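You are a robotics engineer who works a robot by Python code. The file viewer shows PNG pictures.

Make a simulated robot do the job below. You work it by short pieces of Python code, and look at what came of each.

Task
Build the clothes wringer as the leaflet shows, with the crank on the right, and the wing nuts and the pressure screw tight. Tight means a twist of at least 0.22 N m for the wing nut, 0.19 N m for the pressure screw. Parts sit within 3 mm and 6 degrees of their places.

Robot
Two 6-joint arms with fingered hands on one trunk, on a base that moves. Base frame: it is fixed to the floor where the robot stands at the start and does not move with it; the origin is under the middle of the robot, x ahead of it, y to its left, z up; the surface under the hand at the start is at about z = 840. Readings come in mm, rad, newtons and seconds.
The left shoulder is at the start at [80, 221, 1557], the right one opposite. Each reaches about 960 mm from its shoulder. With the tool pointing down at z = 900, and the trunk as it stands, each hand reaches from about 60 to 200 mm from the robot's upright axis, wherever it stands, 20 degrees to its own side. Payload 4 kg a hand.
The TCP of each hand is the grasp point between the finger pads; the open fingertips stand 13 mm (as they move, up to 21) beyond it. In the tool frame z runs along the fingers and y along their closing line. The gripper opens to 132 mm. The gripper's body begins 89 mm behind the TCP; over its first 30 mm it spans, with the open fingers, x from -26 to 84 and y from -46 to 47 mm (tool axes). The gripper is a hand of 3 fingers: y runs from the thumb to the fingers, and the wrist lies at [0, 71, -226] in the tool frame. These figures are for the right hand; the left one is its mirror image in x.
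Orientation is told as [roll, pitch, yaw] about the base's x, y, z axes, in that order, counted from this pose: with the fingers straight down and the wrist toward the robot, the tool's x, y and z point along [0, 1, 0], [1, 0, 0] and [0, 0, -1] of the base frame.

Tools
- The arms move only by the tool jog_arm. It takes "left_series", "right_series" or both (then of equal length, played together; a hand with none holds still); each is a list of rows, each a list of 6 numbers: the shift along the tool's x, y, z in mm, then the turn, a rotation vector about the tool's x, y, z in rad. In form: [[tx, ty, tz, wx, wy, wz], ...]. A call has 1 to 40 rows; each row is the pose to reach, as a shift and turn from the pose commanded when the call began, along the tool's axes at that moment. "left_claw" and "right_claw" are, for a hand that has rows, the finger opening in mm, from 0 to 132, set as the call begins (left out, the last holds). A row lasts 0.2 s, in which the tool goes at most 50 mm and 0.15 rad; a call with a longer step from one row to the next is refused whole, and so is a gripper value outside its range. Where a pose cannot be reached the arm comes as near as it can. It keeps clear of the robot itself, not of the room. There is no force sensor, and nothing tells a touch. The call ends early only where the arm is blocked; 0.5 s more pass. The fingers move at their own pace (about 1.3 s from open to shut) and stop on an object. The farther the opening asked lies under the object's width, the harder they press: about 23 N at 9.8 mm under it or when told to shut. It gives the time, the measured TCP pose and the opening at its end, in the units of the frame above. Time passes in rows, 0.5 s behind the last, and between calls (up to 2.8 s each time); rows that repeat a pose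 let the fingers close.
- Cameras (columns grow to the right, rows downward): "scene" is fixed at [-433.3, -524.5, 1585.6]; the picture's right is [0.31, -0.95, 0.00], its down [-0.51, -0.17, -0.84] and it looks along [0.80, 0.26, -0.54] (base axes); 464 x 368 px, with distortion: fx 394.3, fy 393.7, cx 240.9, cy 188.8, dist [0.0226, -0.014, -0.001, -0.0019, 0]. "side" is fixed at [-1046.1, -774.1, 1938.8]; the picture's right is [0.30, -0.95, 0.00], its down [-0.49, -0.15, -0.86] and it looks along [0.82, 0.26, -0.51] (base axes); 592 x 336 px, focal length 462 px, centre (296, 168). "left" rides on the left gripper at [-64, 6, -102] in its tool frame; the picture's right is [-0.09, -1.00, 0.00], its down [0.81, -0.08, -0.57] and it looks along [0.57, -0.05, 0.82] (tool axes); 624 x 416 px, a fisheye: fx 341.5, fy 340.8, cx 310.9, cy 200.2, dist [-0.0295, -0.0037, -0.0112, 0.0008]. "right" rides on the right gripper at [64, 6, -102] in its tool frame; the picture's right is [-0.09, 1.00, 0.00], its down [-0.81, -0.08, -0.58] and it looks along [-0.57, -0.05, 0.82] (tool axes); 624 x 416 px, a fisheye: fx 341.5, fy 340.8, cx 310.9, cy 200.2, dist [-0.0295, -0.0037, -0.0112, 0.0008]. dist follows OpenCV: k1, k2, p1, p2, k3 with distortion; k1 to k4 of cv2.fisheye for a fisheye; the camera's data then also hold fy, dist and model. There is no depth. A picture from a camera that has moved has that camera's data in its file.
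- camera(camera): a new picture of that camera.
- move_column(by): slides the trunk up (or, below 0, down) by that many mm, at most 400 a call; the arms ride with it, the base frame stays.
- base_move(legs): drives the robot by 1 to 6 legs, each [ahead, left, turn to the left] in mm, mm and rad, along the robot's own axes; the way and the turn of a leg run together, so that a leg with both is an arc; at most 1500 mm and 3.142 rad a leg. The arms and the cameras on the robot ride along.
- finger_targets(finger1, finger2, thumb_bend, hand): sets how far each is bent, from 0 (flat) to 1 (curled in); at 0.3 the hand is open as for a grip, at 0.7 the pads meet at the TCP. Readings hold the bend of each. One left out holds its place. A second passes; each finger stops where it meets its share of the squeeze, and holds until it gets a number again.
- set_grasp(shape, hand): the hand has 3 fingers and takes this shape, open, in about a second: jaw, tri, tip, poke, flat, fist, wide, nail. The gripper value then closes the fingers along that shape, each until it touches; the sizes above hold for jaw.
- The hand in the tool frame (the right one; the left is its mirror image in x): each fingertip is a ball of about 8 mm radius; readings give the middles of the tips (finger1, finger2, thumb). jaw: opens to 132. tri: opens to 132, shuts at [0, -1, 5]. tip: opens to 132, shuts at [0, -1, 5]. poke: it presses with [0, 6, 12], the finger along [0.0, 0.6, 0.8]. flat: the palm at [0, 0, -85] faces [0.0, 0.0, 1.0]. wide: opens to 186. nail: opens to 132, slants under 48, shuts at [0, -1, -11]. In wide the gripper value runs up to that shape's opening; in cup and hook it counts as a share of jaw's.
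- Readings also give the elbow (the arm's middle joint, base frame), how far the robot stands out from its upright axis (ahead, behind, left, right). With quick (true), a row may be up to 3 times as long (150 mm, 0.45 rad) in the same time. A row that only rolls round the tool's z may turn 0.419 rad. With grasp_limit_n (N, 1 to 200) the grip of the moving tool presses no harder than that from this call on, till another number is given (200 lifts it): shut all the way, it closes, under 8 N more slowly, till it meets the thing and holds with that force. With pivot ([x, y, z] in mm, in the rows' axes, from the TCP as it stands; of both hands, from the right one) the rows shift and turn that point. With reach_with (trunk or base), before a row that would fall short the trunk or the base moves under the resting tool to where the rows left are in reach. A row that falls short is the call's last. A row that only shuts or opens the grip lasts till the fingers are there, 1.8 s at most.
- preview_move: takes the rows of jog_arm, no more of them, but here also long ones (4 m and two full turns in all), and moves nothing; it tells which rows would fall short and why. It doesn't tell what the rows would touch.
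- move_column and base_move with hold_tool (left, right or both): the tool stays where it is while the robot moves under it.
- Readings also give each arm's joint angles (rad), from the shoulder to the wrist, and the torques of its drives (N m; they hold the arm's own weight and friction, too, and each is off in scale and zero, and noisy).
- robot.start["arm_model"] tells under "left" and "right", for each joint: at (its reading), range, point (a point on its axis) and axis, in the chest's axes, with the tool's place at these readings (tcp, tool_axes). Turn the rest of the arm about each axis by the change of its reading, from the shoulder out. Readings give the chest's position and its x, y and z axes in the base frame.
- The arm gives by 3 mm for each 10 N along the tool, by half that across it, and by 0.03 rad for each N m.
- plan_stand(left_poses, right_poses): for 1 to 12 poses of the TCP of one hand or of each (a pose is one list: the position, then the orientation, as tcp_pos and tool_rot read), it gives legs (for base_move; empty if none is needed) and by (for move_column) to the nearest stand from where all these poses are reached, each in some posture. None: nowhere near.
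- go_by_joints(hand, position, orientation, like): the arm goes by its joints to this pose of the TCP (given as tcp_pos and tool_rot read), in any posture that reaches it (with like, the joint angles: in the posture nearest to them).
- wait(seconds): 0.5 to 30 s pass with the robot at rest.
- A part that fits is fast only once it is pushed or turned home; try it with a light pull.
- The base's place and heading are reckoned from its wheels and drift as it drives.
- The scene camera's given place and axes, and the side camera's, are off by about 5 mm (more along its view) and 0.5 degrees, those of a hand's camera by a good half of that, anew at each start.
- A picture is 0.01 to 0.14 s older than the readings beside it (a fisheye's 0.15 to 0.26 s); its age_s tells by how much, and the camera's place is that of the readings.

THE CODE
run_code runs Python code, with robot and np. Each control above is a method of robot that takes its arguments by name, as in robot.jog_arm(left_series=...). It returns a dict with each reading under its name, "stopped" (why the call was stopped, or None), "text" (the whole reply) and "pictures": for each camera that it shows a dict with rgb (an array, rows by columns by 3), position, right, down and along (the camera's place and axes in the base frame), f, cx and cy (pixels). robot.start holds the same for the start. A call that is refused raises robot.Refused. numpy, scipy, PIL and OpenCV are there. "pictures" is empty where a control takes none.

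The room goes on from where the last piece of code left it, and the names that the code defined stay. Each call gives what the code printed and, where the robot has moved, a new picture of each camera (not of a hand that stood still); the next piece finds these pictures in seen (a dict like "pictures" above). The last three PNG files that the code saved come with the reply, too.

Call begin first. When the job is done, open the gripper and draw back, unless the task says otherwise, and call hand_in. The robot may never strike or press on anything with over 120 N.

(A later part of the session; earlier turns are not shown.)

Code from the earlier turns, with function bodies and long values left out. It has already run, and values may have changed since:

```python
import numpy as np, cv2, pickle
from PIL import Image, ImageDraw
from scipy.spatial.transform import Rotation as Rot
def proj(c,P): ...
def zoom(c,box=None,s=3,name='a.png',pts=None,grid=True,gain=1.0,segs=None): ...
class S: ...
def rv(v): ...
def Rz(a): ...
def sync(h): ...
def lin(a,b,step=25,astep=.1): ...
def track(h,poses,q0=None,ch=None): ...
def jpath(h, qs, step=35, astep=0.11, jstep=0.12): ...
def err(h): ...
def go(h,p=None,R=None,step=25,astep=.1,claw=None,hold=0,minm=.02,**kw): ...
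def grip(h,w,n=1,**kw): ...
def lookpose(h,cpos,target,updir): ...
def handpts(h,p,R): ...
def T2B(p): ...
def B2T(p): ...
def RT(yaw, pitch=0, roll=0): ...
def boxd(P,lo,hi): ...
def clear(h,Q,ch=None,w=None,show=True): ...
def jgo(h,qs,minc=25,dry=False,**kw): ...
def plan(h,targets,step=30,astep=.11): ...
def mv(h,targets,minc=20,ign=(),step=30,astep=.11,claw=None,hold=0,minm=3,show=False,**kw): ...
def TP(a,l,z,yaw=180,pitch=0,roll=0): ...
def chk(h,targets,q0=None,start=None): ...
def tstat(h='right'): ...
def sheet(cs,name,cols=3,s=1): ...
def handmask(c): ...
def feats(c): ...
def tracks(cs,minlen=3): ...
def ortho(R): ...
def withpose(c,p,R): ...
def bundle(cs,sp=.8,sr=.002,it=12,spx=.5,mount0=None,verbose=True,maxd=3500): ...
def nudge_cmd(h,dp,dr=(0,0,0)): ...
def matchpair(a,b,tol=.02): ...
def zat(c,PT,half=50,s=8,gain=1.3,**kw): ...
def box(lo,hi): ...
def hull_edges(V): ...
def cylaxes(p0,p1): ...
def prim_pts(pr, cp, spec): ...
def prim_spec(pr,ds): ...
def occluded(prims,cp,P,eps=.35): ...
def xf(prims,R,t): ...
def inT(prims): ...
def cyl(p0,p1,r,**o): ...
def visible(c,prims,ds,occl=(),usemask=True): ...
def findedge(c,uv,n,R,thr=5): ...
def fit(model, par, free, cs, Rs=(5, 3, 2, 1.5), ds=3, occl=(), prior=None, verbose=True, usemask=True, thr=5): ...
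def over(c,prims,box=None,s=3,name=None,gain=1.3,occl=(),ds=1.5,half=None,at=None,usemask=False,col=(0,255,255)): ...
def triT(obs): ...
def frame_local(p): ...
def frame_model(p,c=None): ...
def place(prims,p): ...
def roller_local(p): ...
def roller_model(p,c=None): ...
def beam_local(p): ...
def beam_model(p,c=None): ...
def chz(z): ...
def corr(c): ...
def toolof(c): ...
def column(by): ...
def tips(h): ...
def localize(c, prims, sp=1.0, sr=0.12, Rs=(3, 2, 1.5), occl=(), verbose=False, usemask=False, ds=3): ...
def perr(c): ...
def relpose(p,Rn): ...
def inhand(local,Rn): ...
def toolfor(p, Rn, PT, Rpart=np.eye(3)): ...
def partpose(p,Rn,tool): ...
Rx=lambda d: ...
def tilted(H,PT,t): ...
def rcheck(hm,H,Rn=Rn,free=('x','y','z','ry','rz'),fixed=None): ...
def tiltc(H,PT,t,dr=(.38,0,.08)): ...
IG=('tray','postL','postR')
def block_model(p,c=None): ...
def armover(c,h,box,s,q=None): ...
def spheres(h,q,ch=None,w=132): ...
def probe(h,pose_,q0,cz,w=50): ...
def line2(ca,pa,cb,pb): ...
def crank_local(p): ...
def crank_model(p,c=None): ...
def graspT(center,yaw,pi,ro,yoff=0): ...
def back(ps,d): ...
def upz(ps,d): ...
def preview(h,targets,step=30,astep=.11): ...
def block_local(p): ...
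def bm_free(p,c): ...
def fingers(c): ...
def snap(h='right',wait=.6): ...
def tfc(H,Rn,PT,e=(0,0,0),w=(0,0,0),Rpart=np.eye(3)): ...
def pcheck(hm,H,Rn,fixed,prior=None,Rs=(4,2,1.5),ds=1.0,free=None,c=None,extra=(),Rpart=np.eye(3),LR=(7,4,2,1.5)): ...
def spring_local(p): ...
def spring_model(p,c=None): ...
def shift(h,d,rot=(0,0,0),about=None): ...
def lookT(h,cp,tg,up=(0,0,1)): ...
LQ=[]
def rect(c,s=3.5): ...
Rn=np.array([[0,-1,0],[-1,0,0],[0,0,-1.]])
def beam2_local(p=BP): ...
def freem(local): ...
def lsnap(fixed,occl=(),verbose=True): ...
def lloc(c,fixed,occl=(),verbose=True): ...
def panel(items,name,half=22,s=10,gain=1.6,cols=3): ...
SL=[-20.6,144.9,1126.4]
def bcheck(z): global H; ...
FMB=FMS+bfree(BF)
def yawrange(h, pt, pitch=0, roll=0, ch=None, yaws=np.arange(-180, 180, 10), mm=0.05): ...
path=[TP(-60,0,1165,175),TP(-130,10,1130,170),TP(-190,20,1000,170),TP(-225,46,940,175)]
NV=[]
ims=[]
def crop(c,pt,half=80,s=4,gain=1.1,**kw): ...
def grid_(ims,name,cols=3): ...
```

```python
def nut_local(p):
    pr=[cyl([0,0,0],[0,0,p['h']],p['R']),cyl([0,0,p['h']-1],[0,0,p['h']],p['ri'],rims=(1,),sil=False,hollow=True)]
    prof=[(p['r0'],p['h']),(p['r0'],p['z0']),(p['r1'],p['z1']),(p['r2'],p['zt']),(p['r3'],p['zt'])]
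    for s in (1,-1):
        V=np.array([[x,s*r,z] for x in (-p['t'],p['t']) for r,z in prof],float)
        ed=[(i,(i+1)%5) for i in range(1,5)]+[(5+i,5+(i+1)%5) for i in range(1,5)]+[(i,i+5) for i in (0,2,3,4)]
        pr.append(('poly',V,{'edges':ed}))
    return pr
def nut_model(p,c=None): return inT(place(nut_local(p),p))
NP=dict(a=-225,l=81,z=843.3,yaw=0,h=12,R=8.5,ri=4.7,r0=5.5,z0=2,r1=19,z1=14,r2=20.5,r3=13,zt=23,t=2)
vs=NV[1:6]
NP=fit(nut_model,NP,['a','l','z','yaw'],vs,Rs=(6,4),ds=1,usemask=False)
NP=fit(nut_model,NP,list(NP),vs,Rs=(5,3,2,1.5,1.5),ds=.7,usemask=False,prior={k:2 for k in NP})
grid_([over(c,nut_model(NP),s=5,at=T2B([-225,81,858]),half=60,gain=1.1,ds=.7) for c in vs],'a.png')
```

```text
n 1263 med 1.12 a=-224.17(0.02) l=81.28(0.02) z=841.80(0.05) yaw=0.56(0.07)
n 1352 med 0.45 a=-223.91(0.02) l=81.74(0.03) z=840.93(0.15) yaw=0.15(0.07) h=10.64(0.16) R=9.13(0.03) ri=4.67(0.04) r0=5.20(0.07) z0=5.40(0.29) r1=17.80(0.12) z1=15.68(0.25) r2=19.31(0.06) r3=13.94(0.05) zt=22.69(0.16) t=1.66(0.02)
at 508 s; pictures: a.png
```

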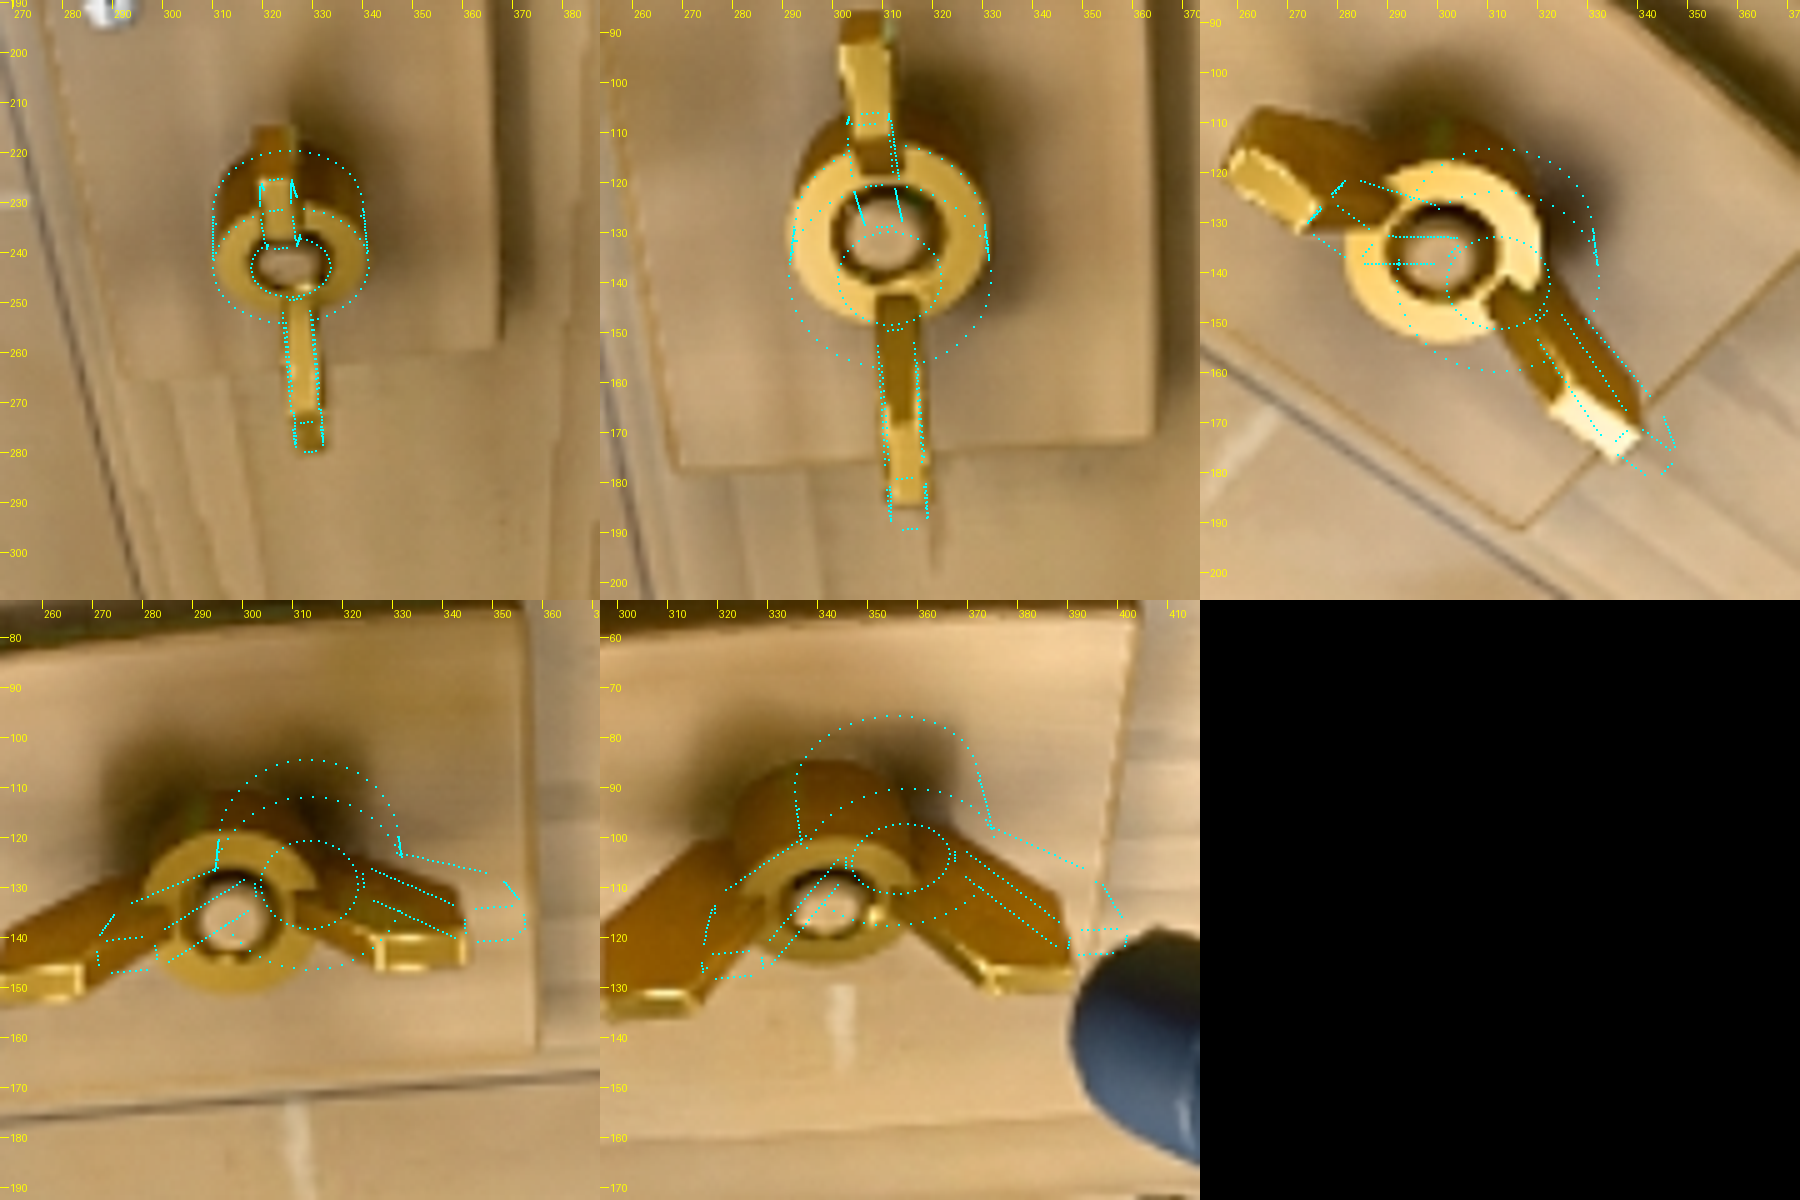

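```python
P=triT(list(zip(vs,[(325,241),(310.3,130.5),(301,135.7),(296.3,135.5),(342,112.5)])))
print(triT(list(zip(vs[2:],[(337,174),(344,142.5),(390,127)]))),triT(list(zip(vs[2:],[(324,164),(326.5,143),(374,128)]))),triT(list(zip(vs[2:],[(340,166),(342,130),(386,112)]))))
NP=dict(a=P[0],l=P[1],z=P[2]-11,yaw=0,h=11,R=8.7,ri=4.7,r0=5.7,z0=2,r1=20,z1=14,r2=21.5,r3=14,zt=23,t=2)
for i,c in enumerate(vs): c['k']=i; NP.update({'da%d'%i:0,'dl%d'%i:0,'dz%d'%i:0})
def nut_model2(p,c):
    q=dict(p); k=c['k']; q['a']+=p['da%d'%k]; q['l']+=p['dl%d'%k]; q['z']+=p['dz%d'%k]; return nut_model(q)
NP=fit(nut_model2,NP,list(NP),vs,Rs=(4,3,2,1.5,1.5),ds=.7,usemask=False,prior={k:(.12 if k[0]=='d' else 2) for k in NP})
grid_([over(c,nut_model2(NP,c),s=5,at=T2B([P[0],P[1],858]),half=60,gain=1.1,ds=.7) for c in vs],'a.png')
```

```text
[-224.45   74.3   857.33] [[0.8, -0.7], [1.0, -1.2], [-1.2, 1.7], [1.2, -0.6], [0.2, 0.8]]
[-224.19   94.83  867.26] [[-0.7, 1.6], [-0.6, -1.5], [0.1, -0.1]]
[-224.65   87.27  867.72] [[-0.4, 1.5], [-0.3, -1.2], [-0.4, -0.1]]
[-226.58   94.8   860.7 ] [[-1.0, -1.7], [-0.1, 0.1], [1.8, 0.8]]
[-224.19   94.83  867.26] [-224.65   87.27  867.72] [-226.58   94.8   860.7 ]
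n 1775 med 0.27 a=-224.65(0.07) l=74.50(0.07) z=846.77(0.17) yaw=0.05(0.05) h=11.04(0.10) R=8.45(0.02) ri=4.91(0.02) r0=5.65(0.04) z0=-3.91(0.21) r1=20.91(0.05) z1=13.11(0.15) r2=20.74(0.04) r3=12.90(0.04) zt=21.71(0.11) t=1.74(0.01) da0=0.18(0.07) dl0=0.16(0.10) dz0=0.19(0.10) da1=0.28(0.07) dl1=0.20(0.07) dz1=0.05(0.11) da2=-0.63(0.07) dl2=-0.14(0.06) dz2=-0.31(0.10) da3=0.24(0.07) dl3=-0.02(0.07) dz3=0.17(0.11) da4=-0.06(0.10) dl4=-0.20(0.07) dz4=-0.09(0.10)
at 508 s; pictures: a.png
```

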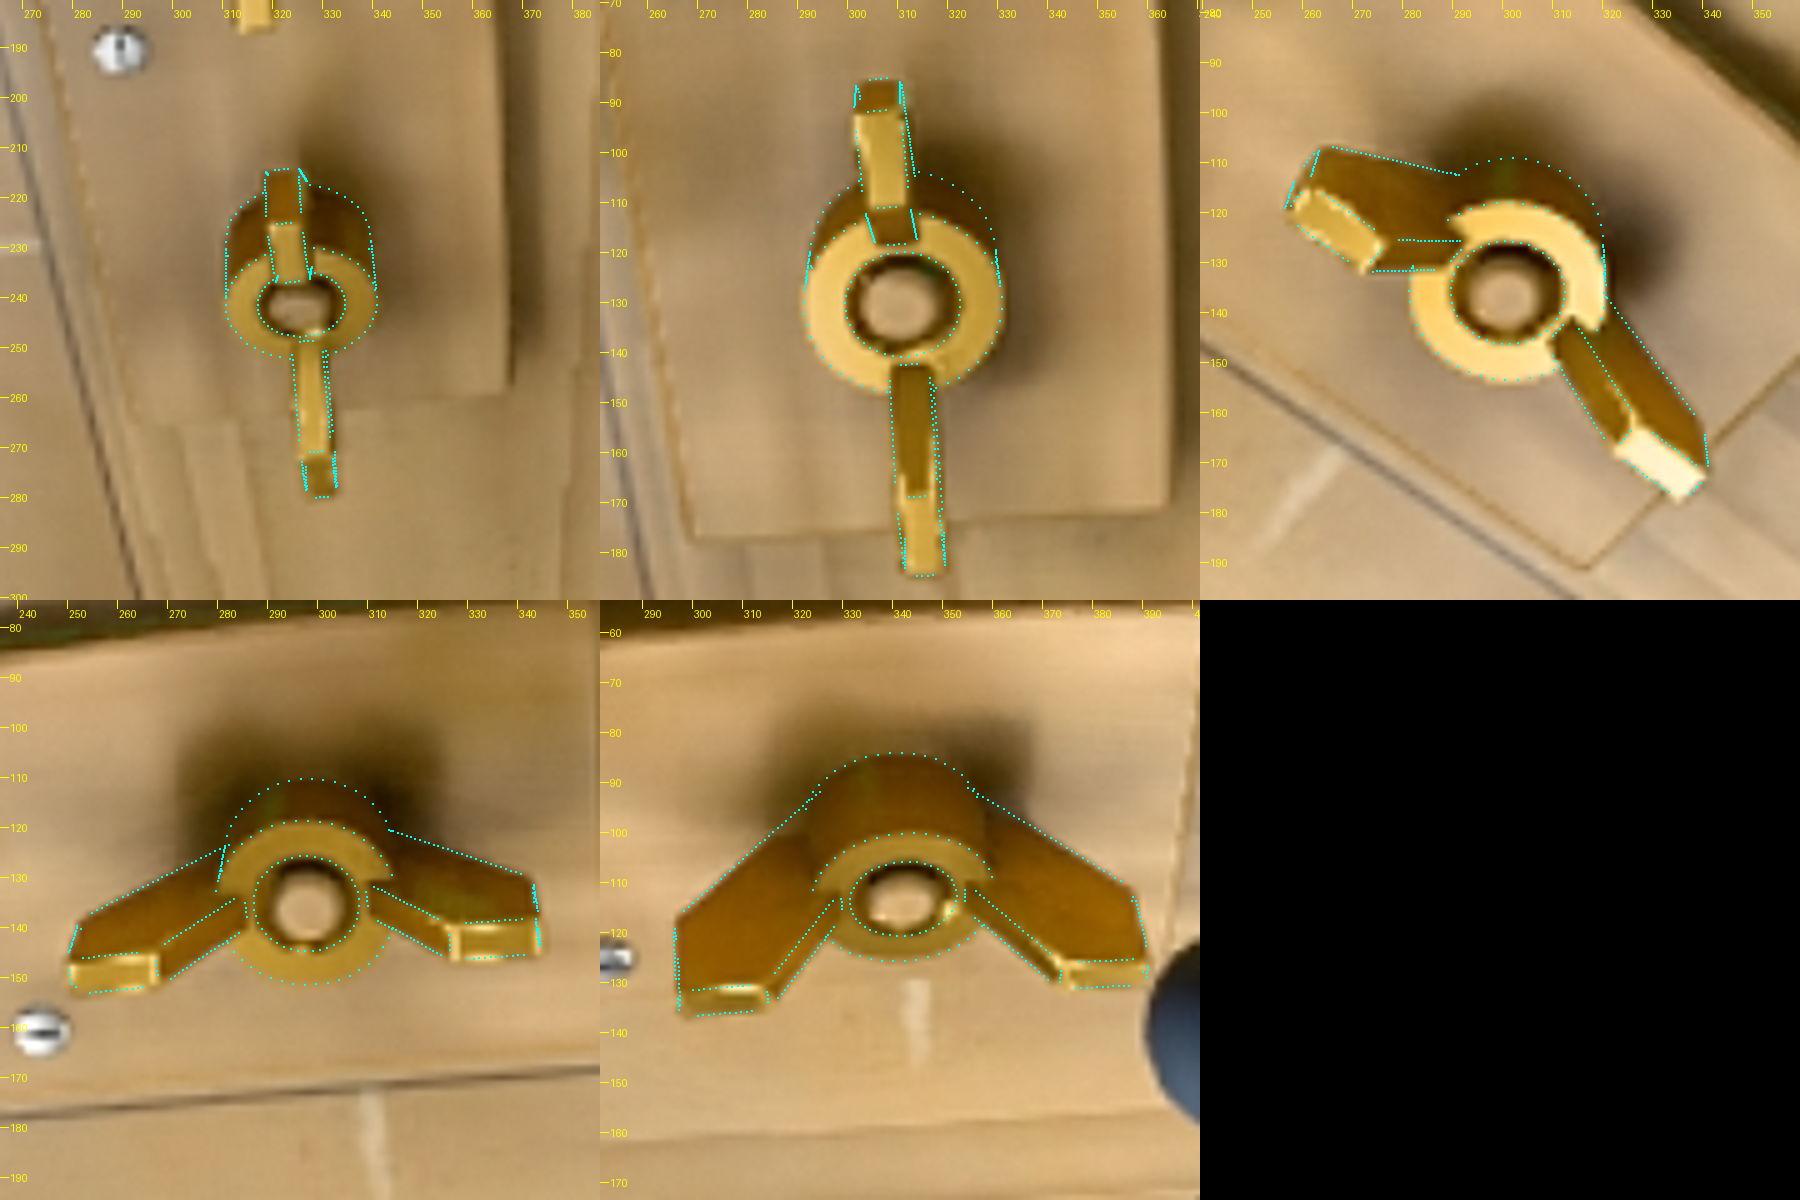

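```python
NP={k:v for k,v in NP.items() if k[0]!='d'}; NP.update(z0=-1,t=1.85)
N2=dict(NP); N1=fit(nut_model,dict(NP,l=11.2-3.7),['a','l','yaw'],[NV[1],NV[6]],Rs=(8,5,3,2),ds=.7,usemask=False)
def screw_local(p):
    # origin: top centre of the knob; bar along y
    return [cyl([0,0,-p['hh']],[0,0,0],p['R']),cyl([0,0,-p['hc']],[0,0,-p['hh']],p['Rc'],rims=(0,)),cyl([0,0,-p['L']],[0,0,-p['hc']],p['r'],rims=(0,)),
            ('poly',box([-p['t'],-p['bl'],-p['b1']],[p['t'],p['bl'],-p['b0']]))]
def screw_model(p,c=None): return inT(place(screw_local(p)+[cyl([0,0,846.5-p['z']],[0,0,p['hz']-p['z']],p['hR'])],p))
P=triT([(NV[0],(313,147.5)),(NV[6],(289,144.5))])
SP=dict(a=P[0],l=P[1],z=P[2],yaw=0,hh=16,R=10.7,hc=26,Rc=9,L=59,r=5,t=5,bl=28,b0=2,b1=15,hz=868,hR=13)
SP=fit(screw_model,SP,[k for k in SP if k!='L'],[NV[0],NV[6],NV[1]],Rs=(5,3,2,1.5),ds=.7,usemask=False,prior={k:2 for k in SP})
grid_([over(c,screw_model(SP),s=5,at=T2B([P[0],P[1],885]),half=80,gain=1.6,ds=.7) for c in (NV[0],NV[6])]+[over(c,nut_model(N1),s=5,at=T2B([-225,8,858]),half=80,gain=1.1,ds=.7) for c in (NV[1],NV[6])],'a.png',2)
```

```text
n 730 med 0.51 a=-224.72(0.02) l=9.77(0.03) yaw=0.13(0.07)
[-224.68  -60.51  906.97] [[0.2, -0.5], [0.4, 0.3]]
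n 789 med 0.35 a=-224.45(0.02) l=-60.85(0.02) z=907.87(0.07) yaw=-0.15(0.06) hh=15.66(0.18) R=10.51(0.02) hc=26.86(0.18) Rc=8.90(0.06) r=6.24(0.09) t=4.94(0.02) bl=27.24(0.03) b0=2.38(0.10) b1=12.47(0.11) hz=868.15(0.14) hR=14.01(0.03)
at 508 s; pictures: a.png
```

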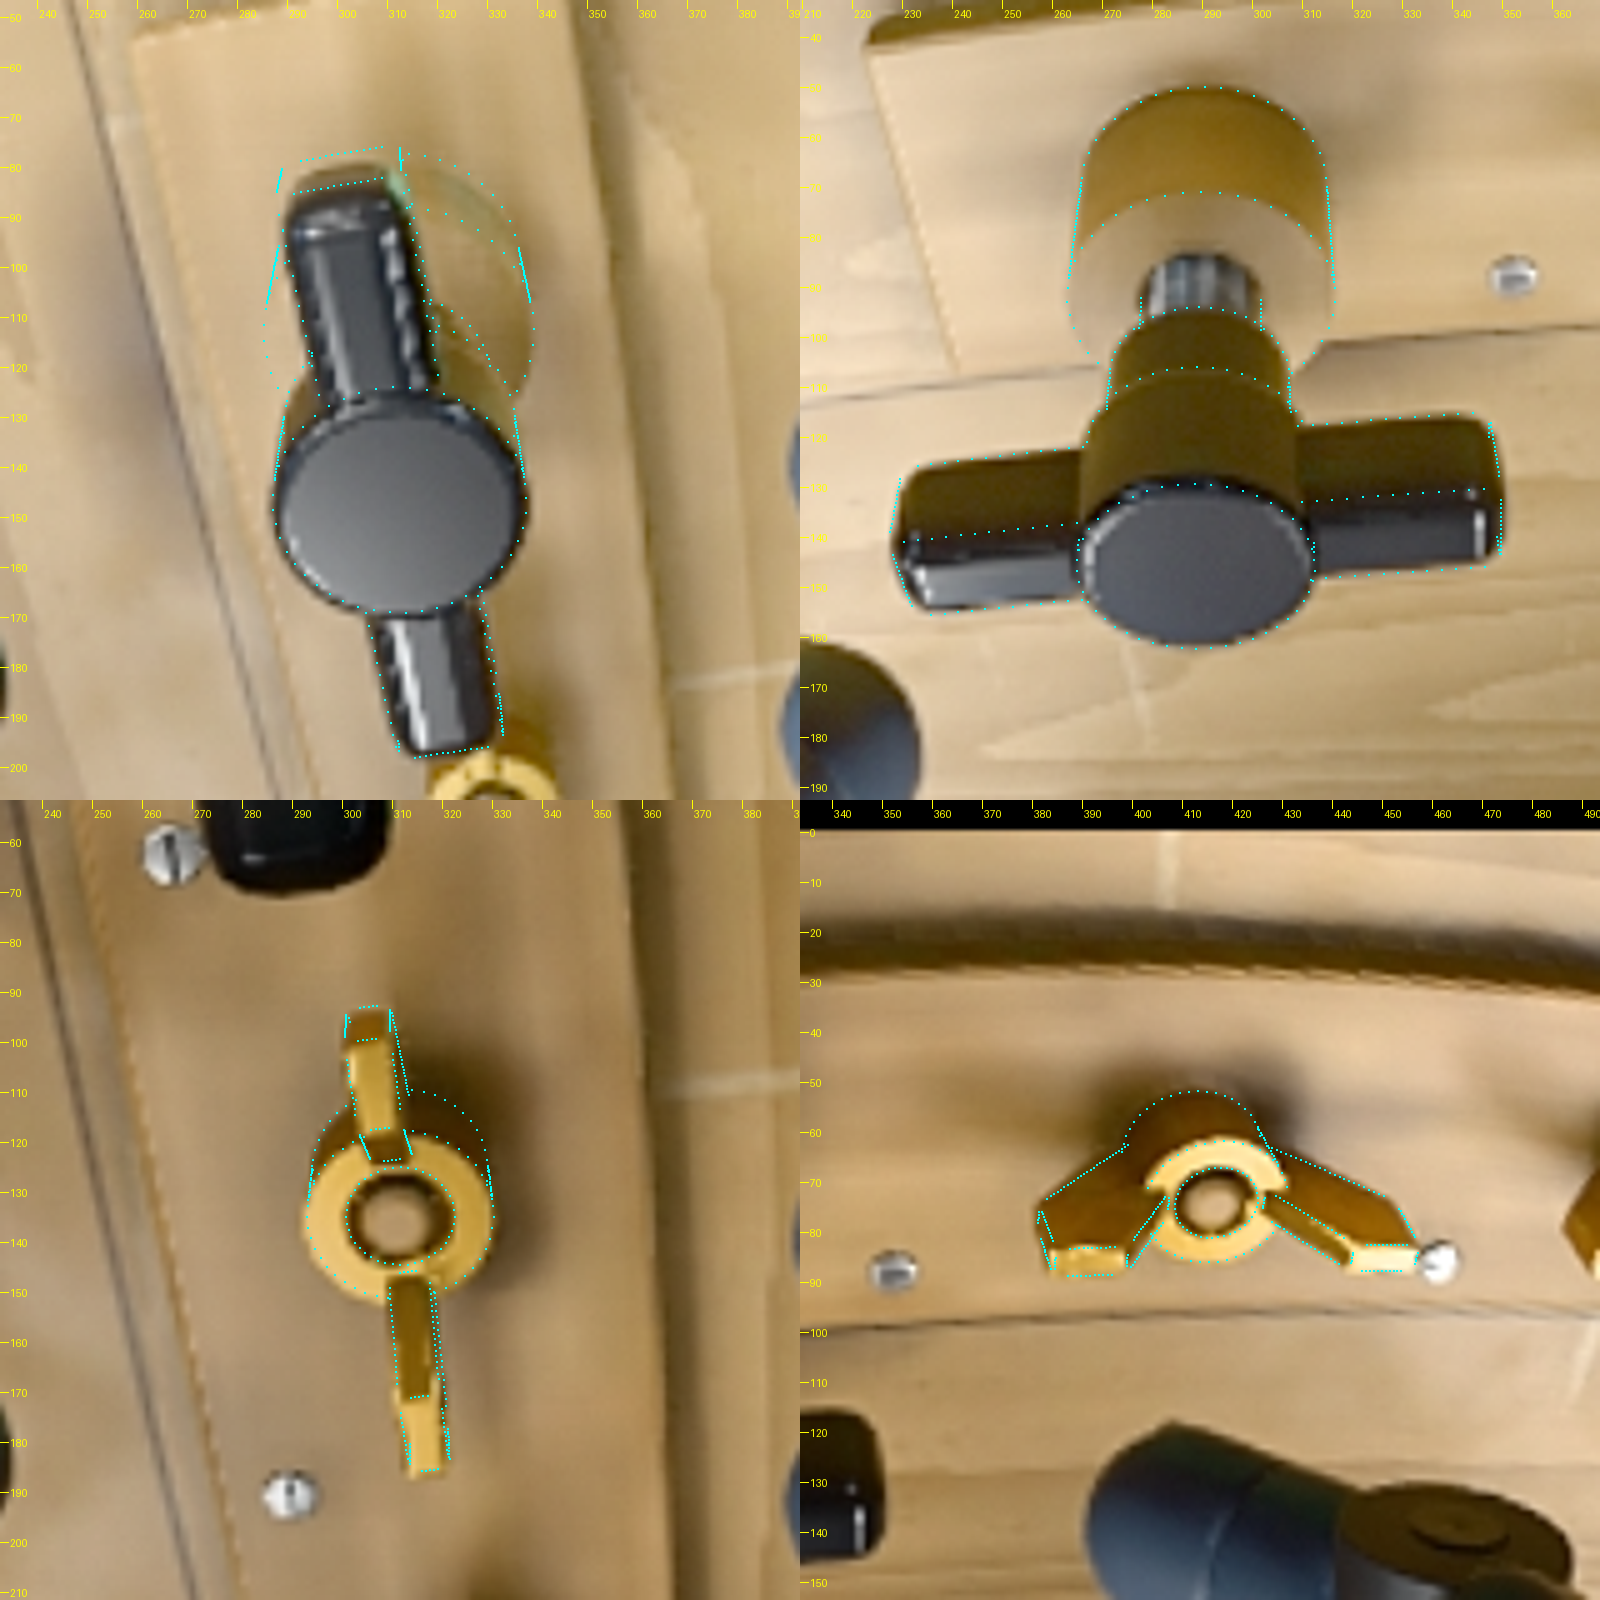

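```python
mv('right',[TP(-225,20,945,110),TP(-225,74,930,175)],minc=8,claw=34)
def nutgrasp(p,zc,yaw,e=(0,0,0),w=(0,0,0),pitch=-4,yoff=2.4):
    P,R=graspT([p[0],p[1],zc],yaw,pitch,0,yoff); return P-Rz(S.TH)@np.array(e,float),rv(-Rz(S.TH)@np.radians(w))@R
e=np.array([1,.8,-3.4]); w=np.array([-.15,0,-.25])
g=nutgrasp([N2['a'],N2['l']],855.5,180,e,w)
mv('right',[upz(g,20)],ign=('nuts',),step=15); mv('right',[upz(g,4)],ign=('nuts','table'),step=5)
c=corr(snap()); perr(c); tstat(); print(tips('right'),S.r['right_fingertips'])
n=fit(nut_model,N2,['a','l','z','yaw'],[c],Rs=(6,4,2,1.5),ds=.7,usemask=False,occl=fingers(c),prior=dict(z=.25))
pt,Rt=toolof(c); print('nut in tool',Rt.T@(T2B([n['a'],n['l'],n['z']+8.8])-pt))
over(c,nut_model(n),s=5,at=T2B([n['a'],n['l'],858]),half=130,gain=1.2,ds=.7,name='a.png')
```

```text
tool T [-222.34   74.6   864.16] minus cmd [ 0.61  0.9  -2.87] [-0.16  0.12 -0.05]
right t=515 T [-223.6    74.08  863.9 ] err [-0.64  0.38 -3.12] [-0.21  0.12 -0.15] w 34.7 q [-0.35 -0.29  0.    1.63 -0.53 -0.92 -2.15] tau [ 1.99  2.93  2.16  9.33  0.02  0.54 -0.1 ]
[[-248.     61.84  860.36]
 [-248.06   85.94  860.04]
 [-198.09   74.02  857.55]] [[12.2, 24.1, 5.3], [-11.9, 24.1, 5.6], [0.1, -25.9, 4.5]]
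n 381 med 0.31 a=-224.93(0.02) l=75.26(0.10) z=846.95(0.17) yaw=0.64(0.07)
nut in tool [-0.68  1.97  8.57]
at 515 s; pictures: scene, right, side, a.png
```

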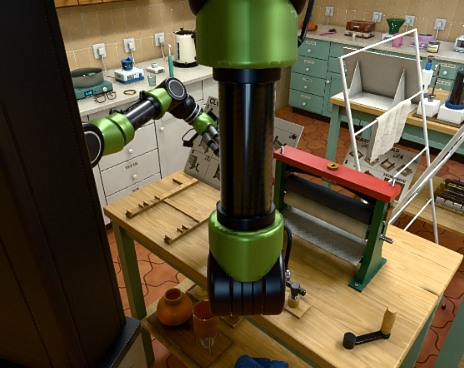

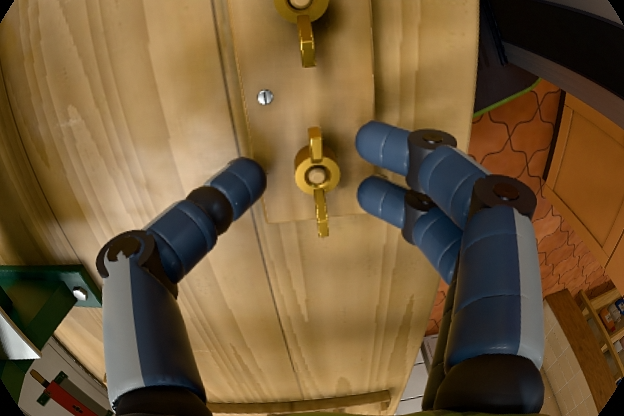

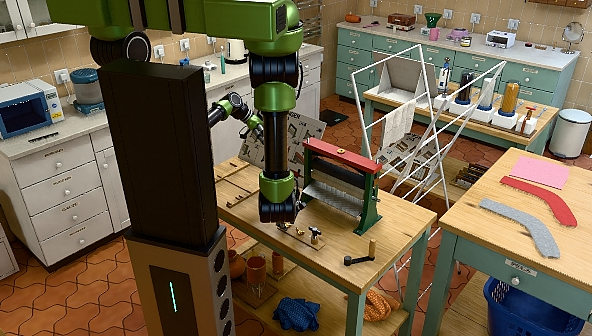

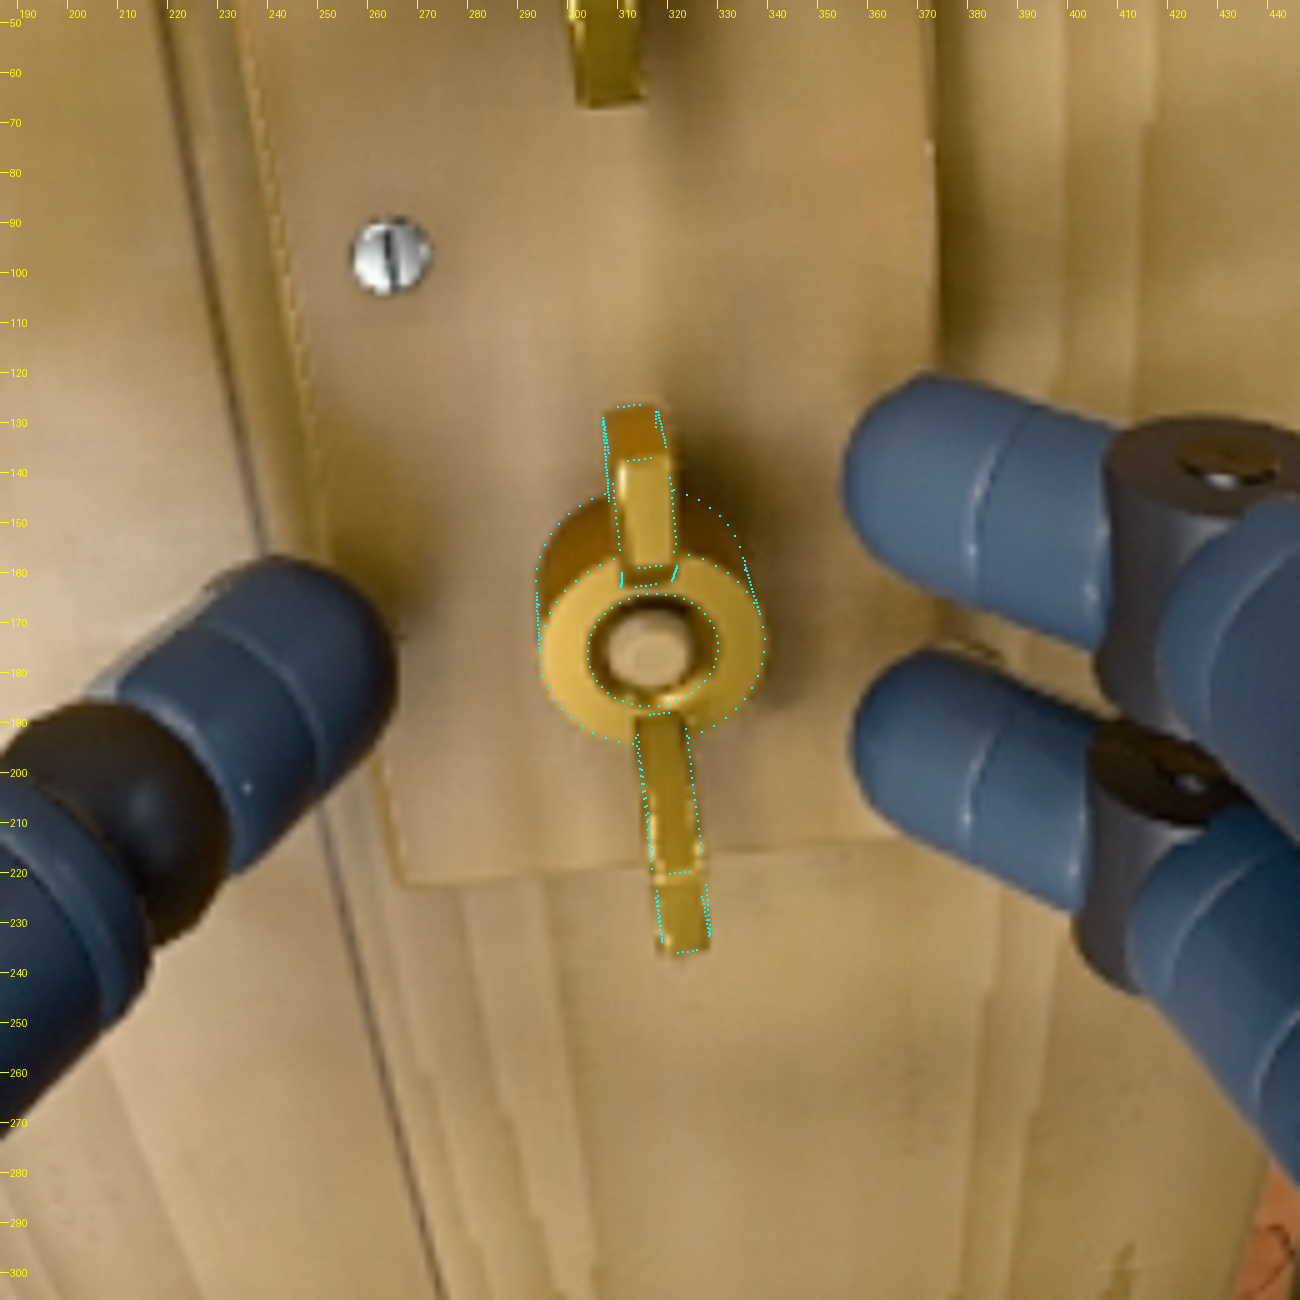

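```python
grip('right',21,2)
mv('right',[shift('right',[0.2,.6,-3.8])],ign=('nuts','table'),step=2)
grip('right',0,4,grasp_limit_n=14); print(S.r['right_fingertips'])
c0=corr(snap())
mv('right',[shift('right',[0,0,20])],ign=('nuts','table'),step=4)
c=corr(snap()); tstat(); print(S.r['right_fingertips'])
hn=inhand(nut_local(NP),Rn)
H0=fit(hn,dict(x=0,y=2.4,z=13.5,rx=4,ry=0,rz=0),['x','y','z','rx','ry','rz'],[c0],Rs=(6,4,2,1.5),ds=.7,usemask=False,occl=fingers(c0),prior=dict(z=.3,rx=1,ry=1))
H=fit(hn,H0,list(H0),[c],Rs=(6,4,2,1.5),ds=.7,usemask=False,occl=fingers(c),prior=dict(z=.3,rx=1,ry=1))
grid_([over(cc,hn(hh,cc),(230,100,410,260),s=5,gain=1.2,ds=.7,occl=fingers(cc)) for cc,hh in ((c0,H0),(c,H))],'a.png',2)
```

```text
width 20.7 bend [0.64, 0.63, 0.64]
width 11.4 bend [0.68, 0.69, 0.67]
[[11.5, 12.4, 4.4], [-12.3, 9.9, 4.5], [-0.3, -12.0, 2.1]]
right t=522 T [-222.73   76.1   878.8 ] err [ 0.03  1.8  -4.42] [-0.15  0.07 -0.1 ] w 9.9 q [-0.35 -0.3   0.    1.68 -0.52 -0.96 -2.18] tau [ 1.82  3.46  2.45  9.64 -0.02  0.54 -0.06]
[[11.7, 11.6, 4.6], [-12.0, 9.6, 4.7], [-0.3, -12.6, 3.4]]
n 202 med 0.35 x=1.57(0.19) y=2.47(0.10) z=13.90(0.22) rx=4.23(0.32) ry=-0.38(0.26) rz=2.26(0.08)
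n 193 med 0.42 x=1.50(0.19) y=2.60(0.10) z=14.04(0.22) rx=3.72(0.29) ry=-1.53(0.27) rz=3.97(0.08)
at 522 s; pictures: scene, right, side, a.png
```

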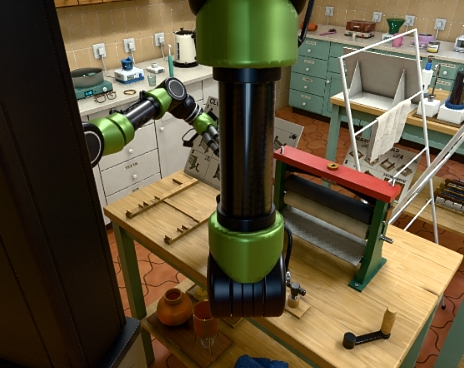

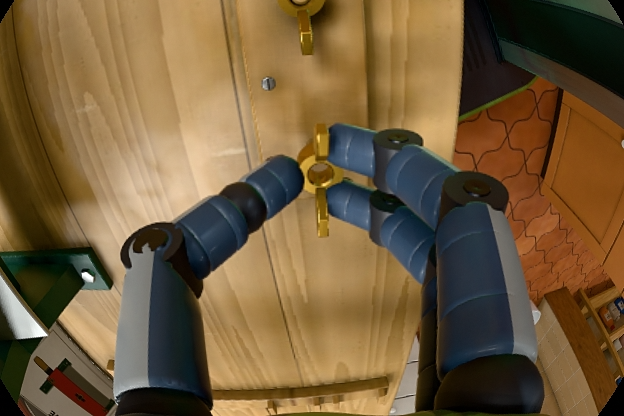

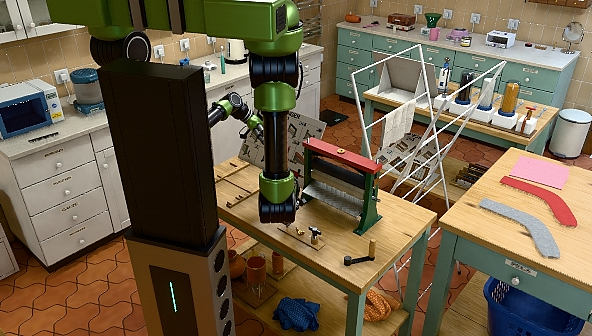

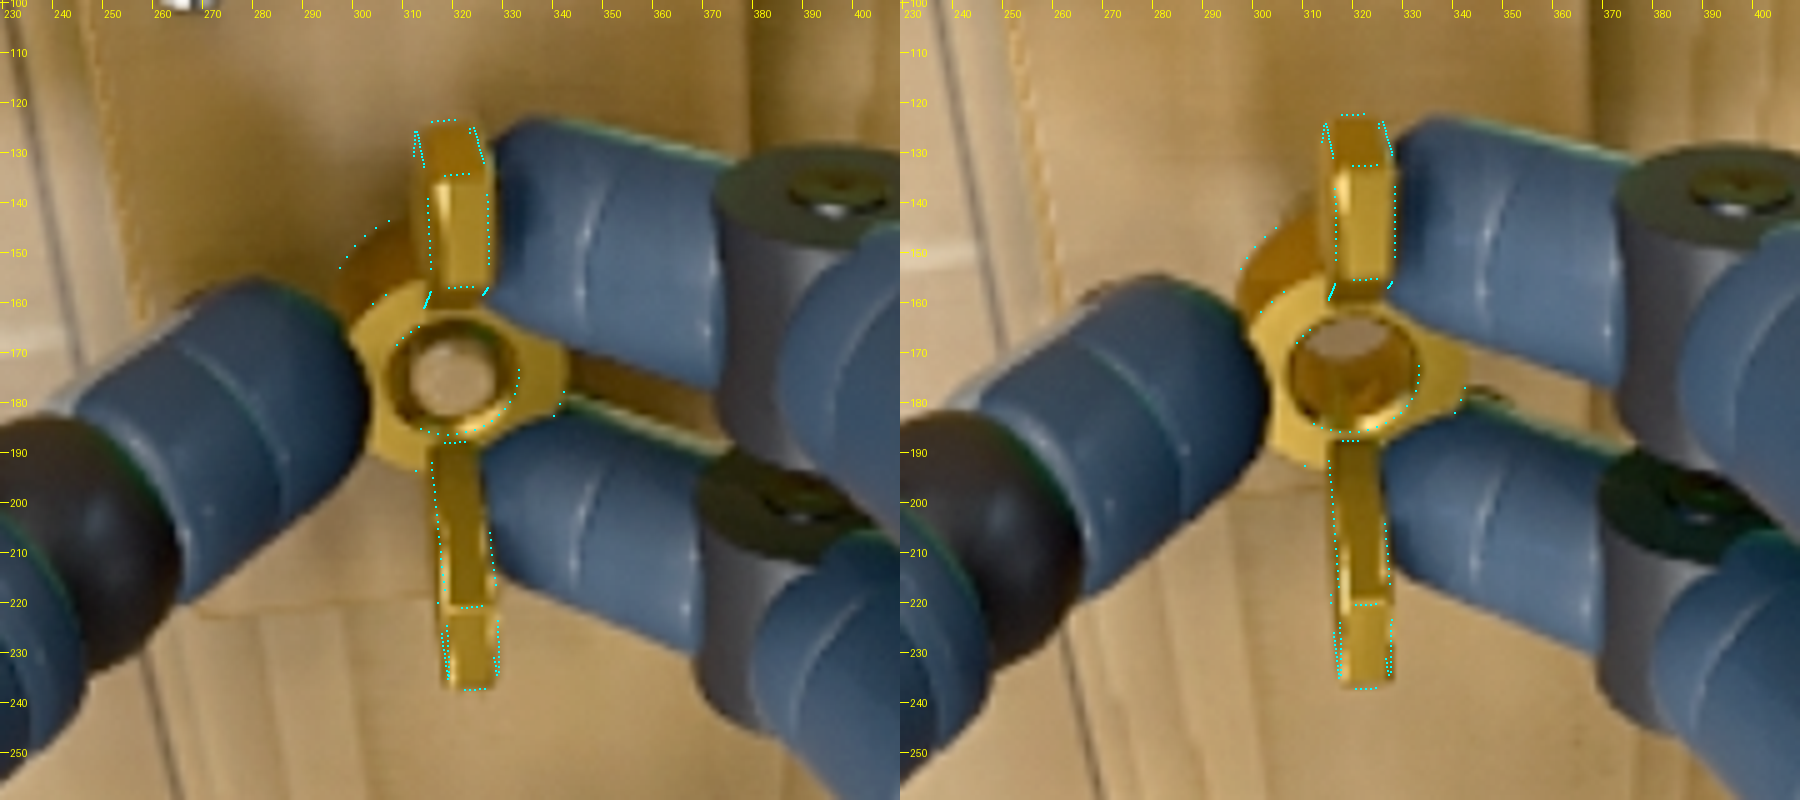

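```python
S.obs['nuts']=([-237,-15,839],[-213,32,870])
H['rz']=3.9
def Rpz(d): return Rz(d)
e=np.array([-.5,0,-3.5]); w=np.array([.1,0,-.1])
tg=tfc(H,Rn,[-20.3,144.9,1136],e,w,Rpart=Rz(8))
path=[TP(-215,70,960,178,-4),TP(-170,70,1080,176,-4),TP(-120,90,1165,178,-4),upz(tg,18)]
chk('right',path+[tg]); preview('right',path+[tg])
mv('right',path,ign=('nuts',),minm=2,show=True)
mv('right',[tg],ign=IG+('beam',),minm=2,step=6,show=True)
cr=corr(snap()); perr(cr); tstat()
H=fit(hn,H,list(H),[cr],Rs=(4,2,1.5),ds=.7,usemask=False,occl=fingers(cr),prior=dict(z=.2,rx=1,ry=1))
P,Rp=partpose(H,Rn,toolof(cr)); print(P,np.degrees(Rot.from_matrix(Rp).as_rotvec()))
v=lsnap(FMB)
over(cr,hn(H,cr)+FMB,(180,60,460,300),s=5,gain=1.2,ds=1,occl=fingers(cr),name='a.png')
over(v,hn(H,cr)+FMB,at=T2B(SL),half=60,s=10,gain=1.5,ds=1).rotate(180).save('b.png')
```

```text
[-215.   70.  960.] [-0.32 -0.33  0.    1.94 -0.46 -1.17 -2.29] lim 62 nuts 36
[-170.   70. 1080.] [-0.23 -0.19  0.    2.18 -0.39 -1.49 -2.51] lim 38 beam 71
[-120.   90. 1165.] [-0.18  0.05  0.    2.2  -0.36 -1.71 -2.67] lim 29 beam 64
[ -16.74  147.43 1171.3 ] [-0.15  0.33  0.    1.85 -0.22 -1.58 -2.87] lim 12 postL 28
[ -16.74  147.43 1153.3 ] [-0.15  0.3   0.    1.82 -0.22 -1.53 -2.86] lim 13 postL 12
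every row is in reach
{'table': 55, 'parts': 185, 'postL': 28, 'postR': 181, 'tray': 81, 'rollers': 78, 'rack': 237, 'screw': 83, 'nuts': 36, 'crank': 247, 'table2': 575, 'beam': 49, 'leaf': 162, 'other': 103, 'lim': 12}
{'table': 300, 'parts': 298, 'postL': 12, 'postR': 233, 'tray': 214, 'rollers': 61, 'rack': 238, 'screw': 263, 'nuts': 298, 'crank': 336, 'table2': 620, 'beam': 33, 'leaf': 152, 'other': 103, 'lim': 13}
tool T [ -15.99  147.86 1149.04] minus cmd [ 0.76  0.43 -4.25] [ 0.07 -0.14 -0.31]
right t=528 T [ -15.49  147.86 1148.8 ] err [ 1.26  0.43 -4.5 ] [ 0.23 -0.19 -0.29] w 9.5 q [-0.15  0.29  0.    1.83 -0.23 -1.52 -2.86] tau [ 2.   15.51  2.66  9.28  0.17  0.75 -0.1 ]
n 200 med 0.43 x=2.12(0.16) y=2.77(0.10) z=14.16(0.18) rx=2.33(0.31) ry=-0.14(0.24) rz=3.84(0.08)
[ -19.07  144.68 1135.15] [-1.57  1.09  7.87]
n 1273 med 0.37 x=-0.58(0.16) y=-0.49(0.15) z=0.03(0.12) rx=0.09(0.02) ry=0.17(0.03) rz=0.06(0.02)
at 528 s; pictures: scene, right, side, a.png, b.png
```

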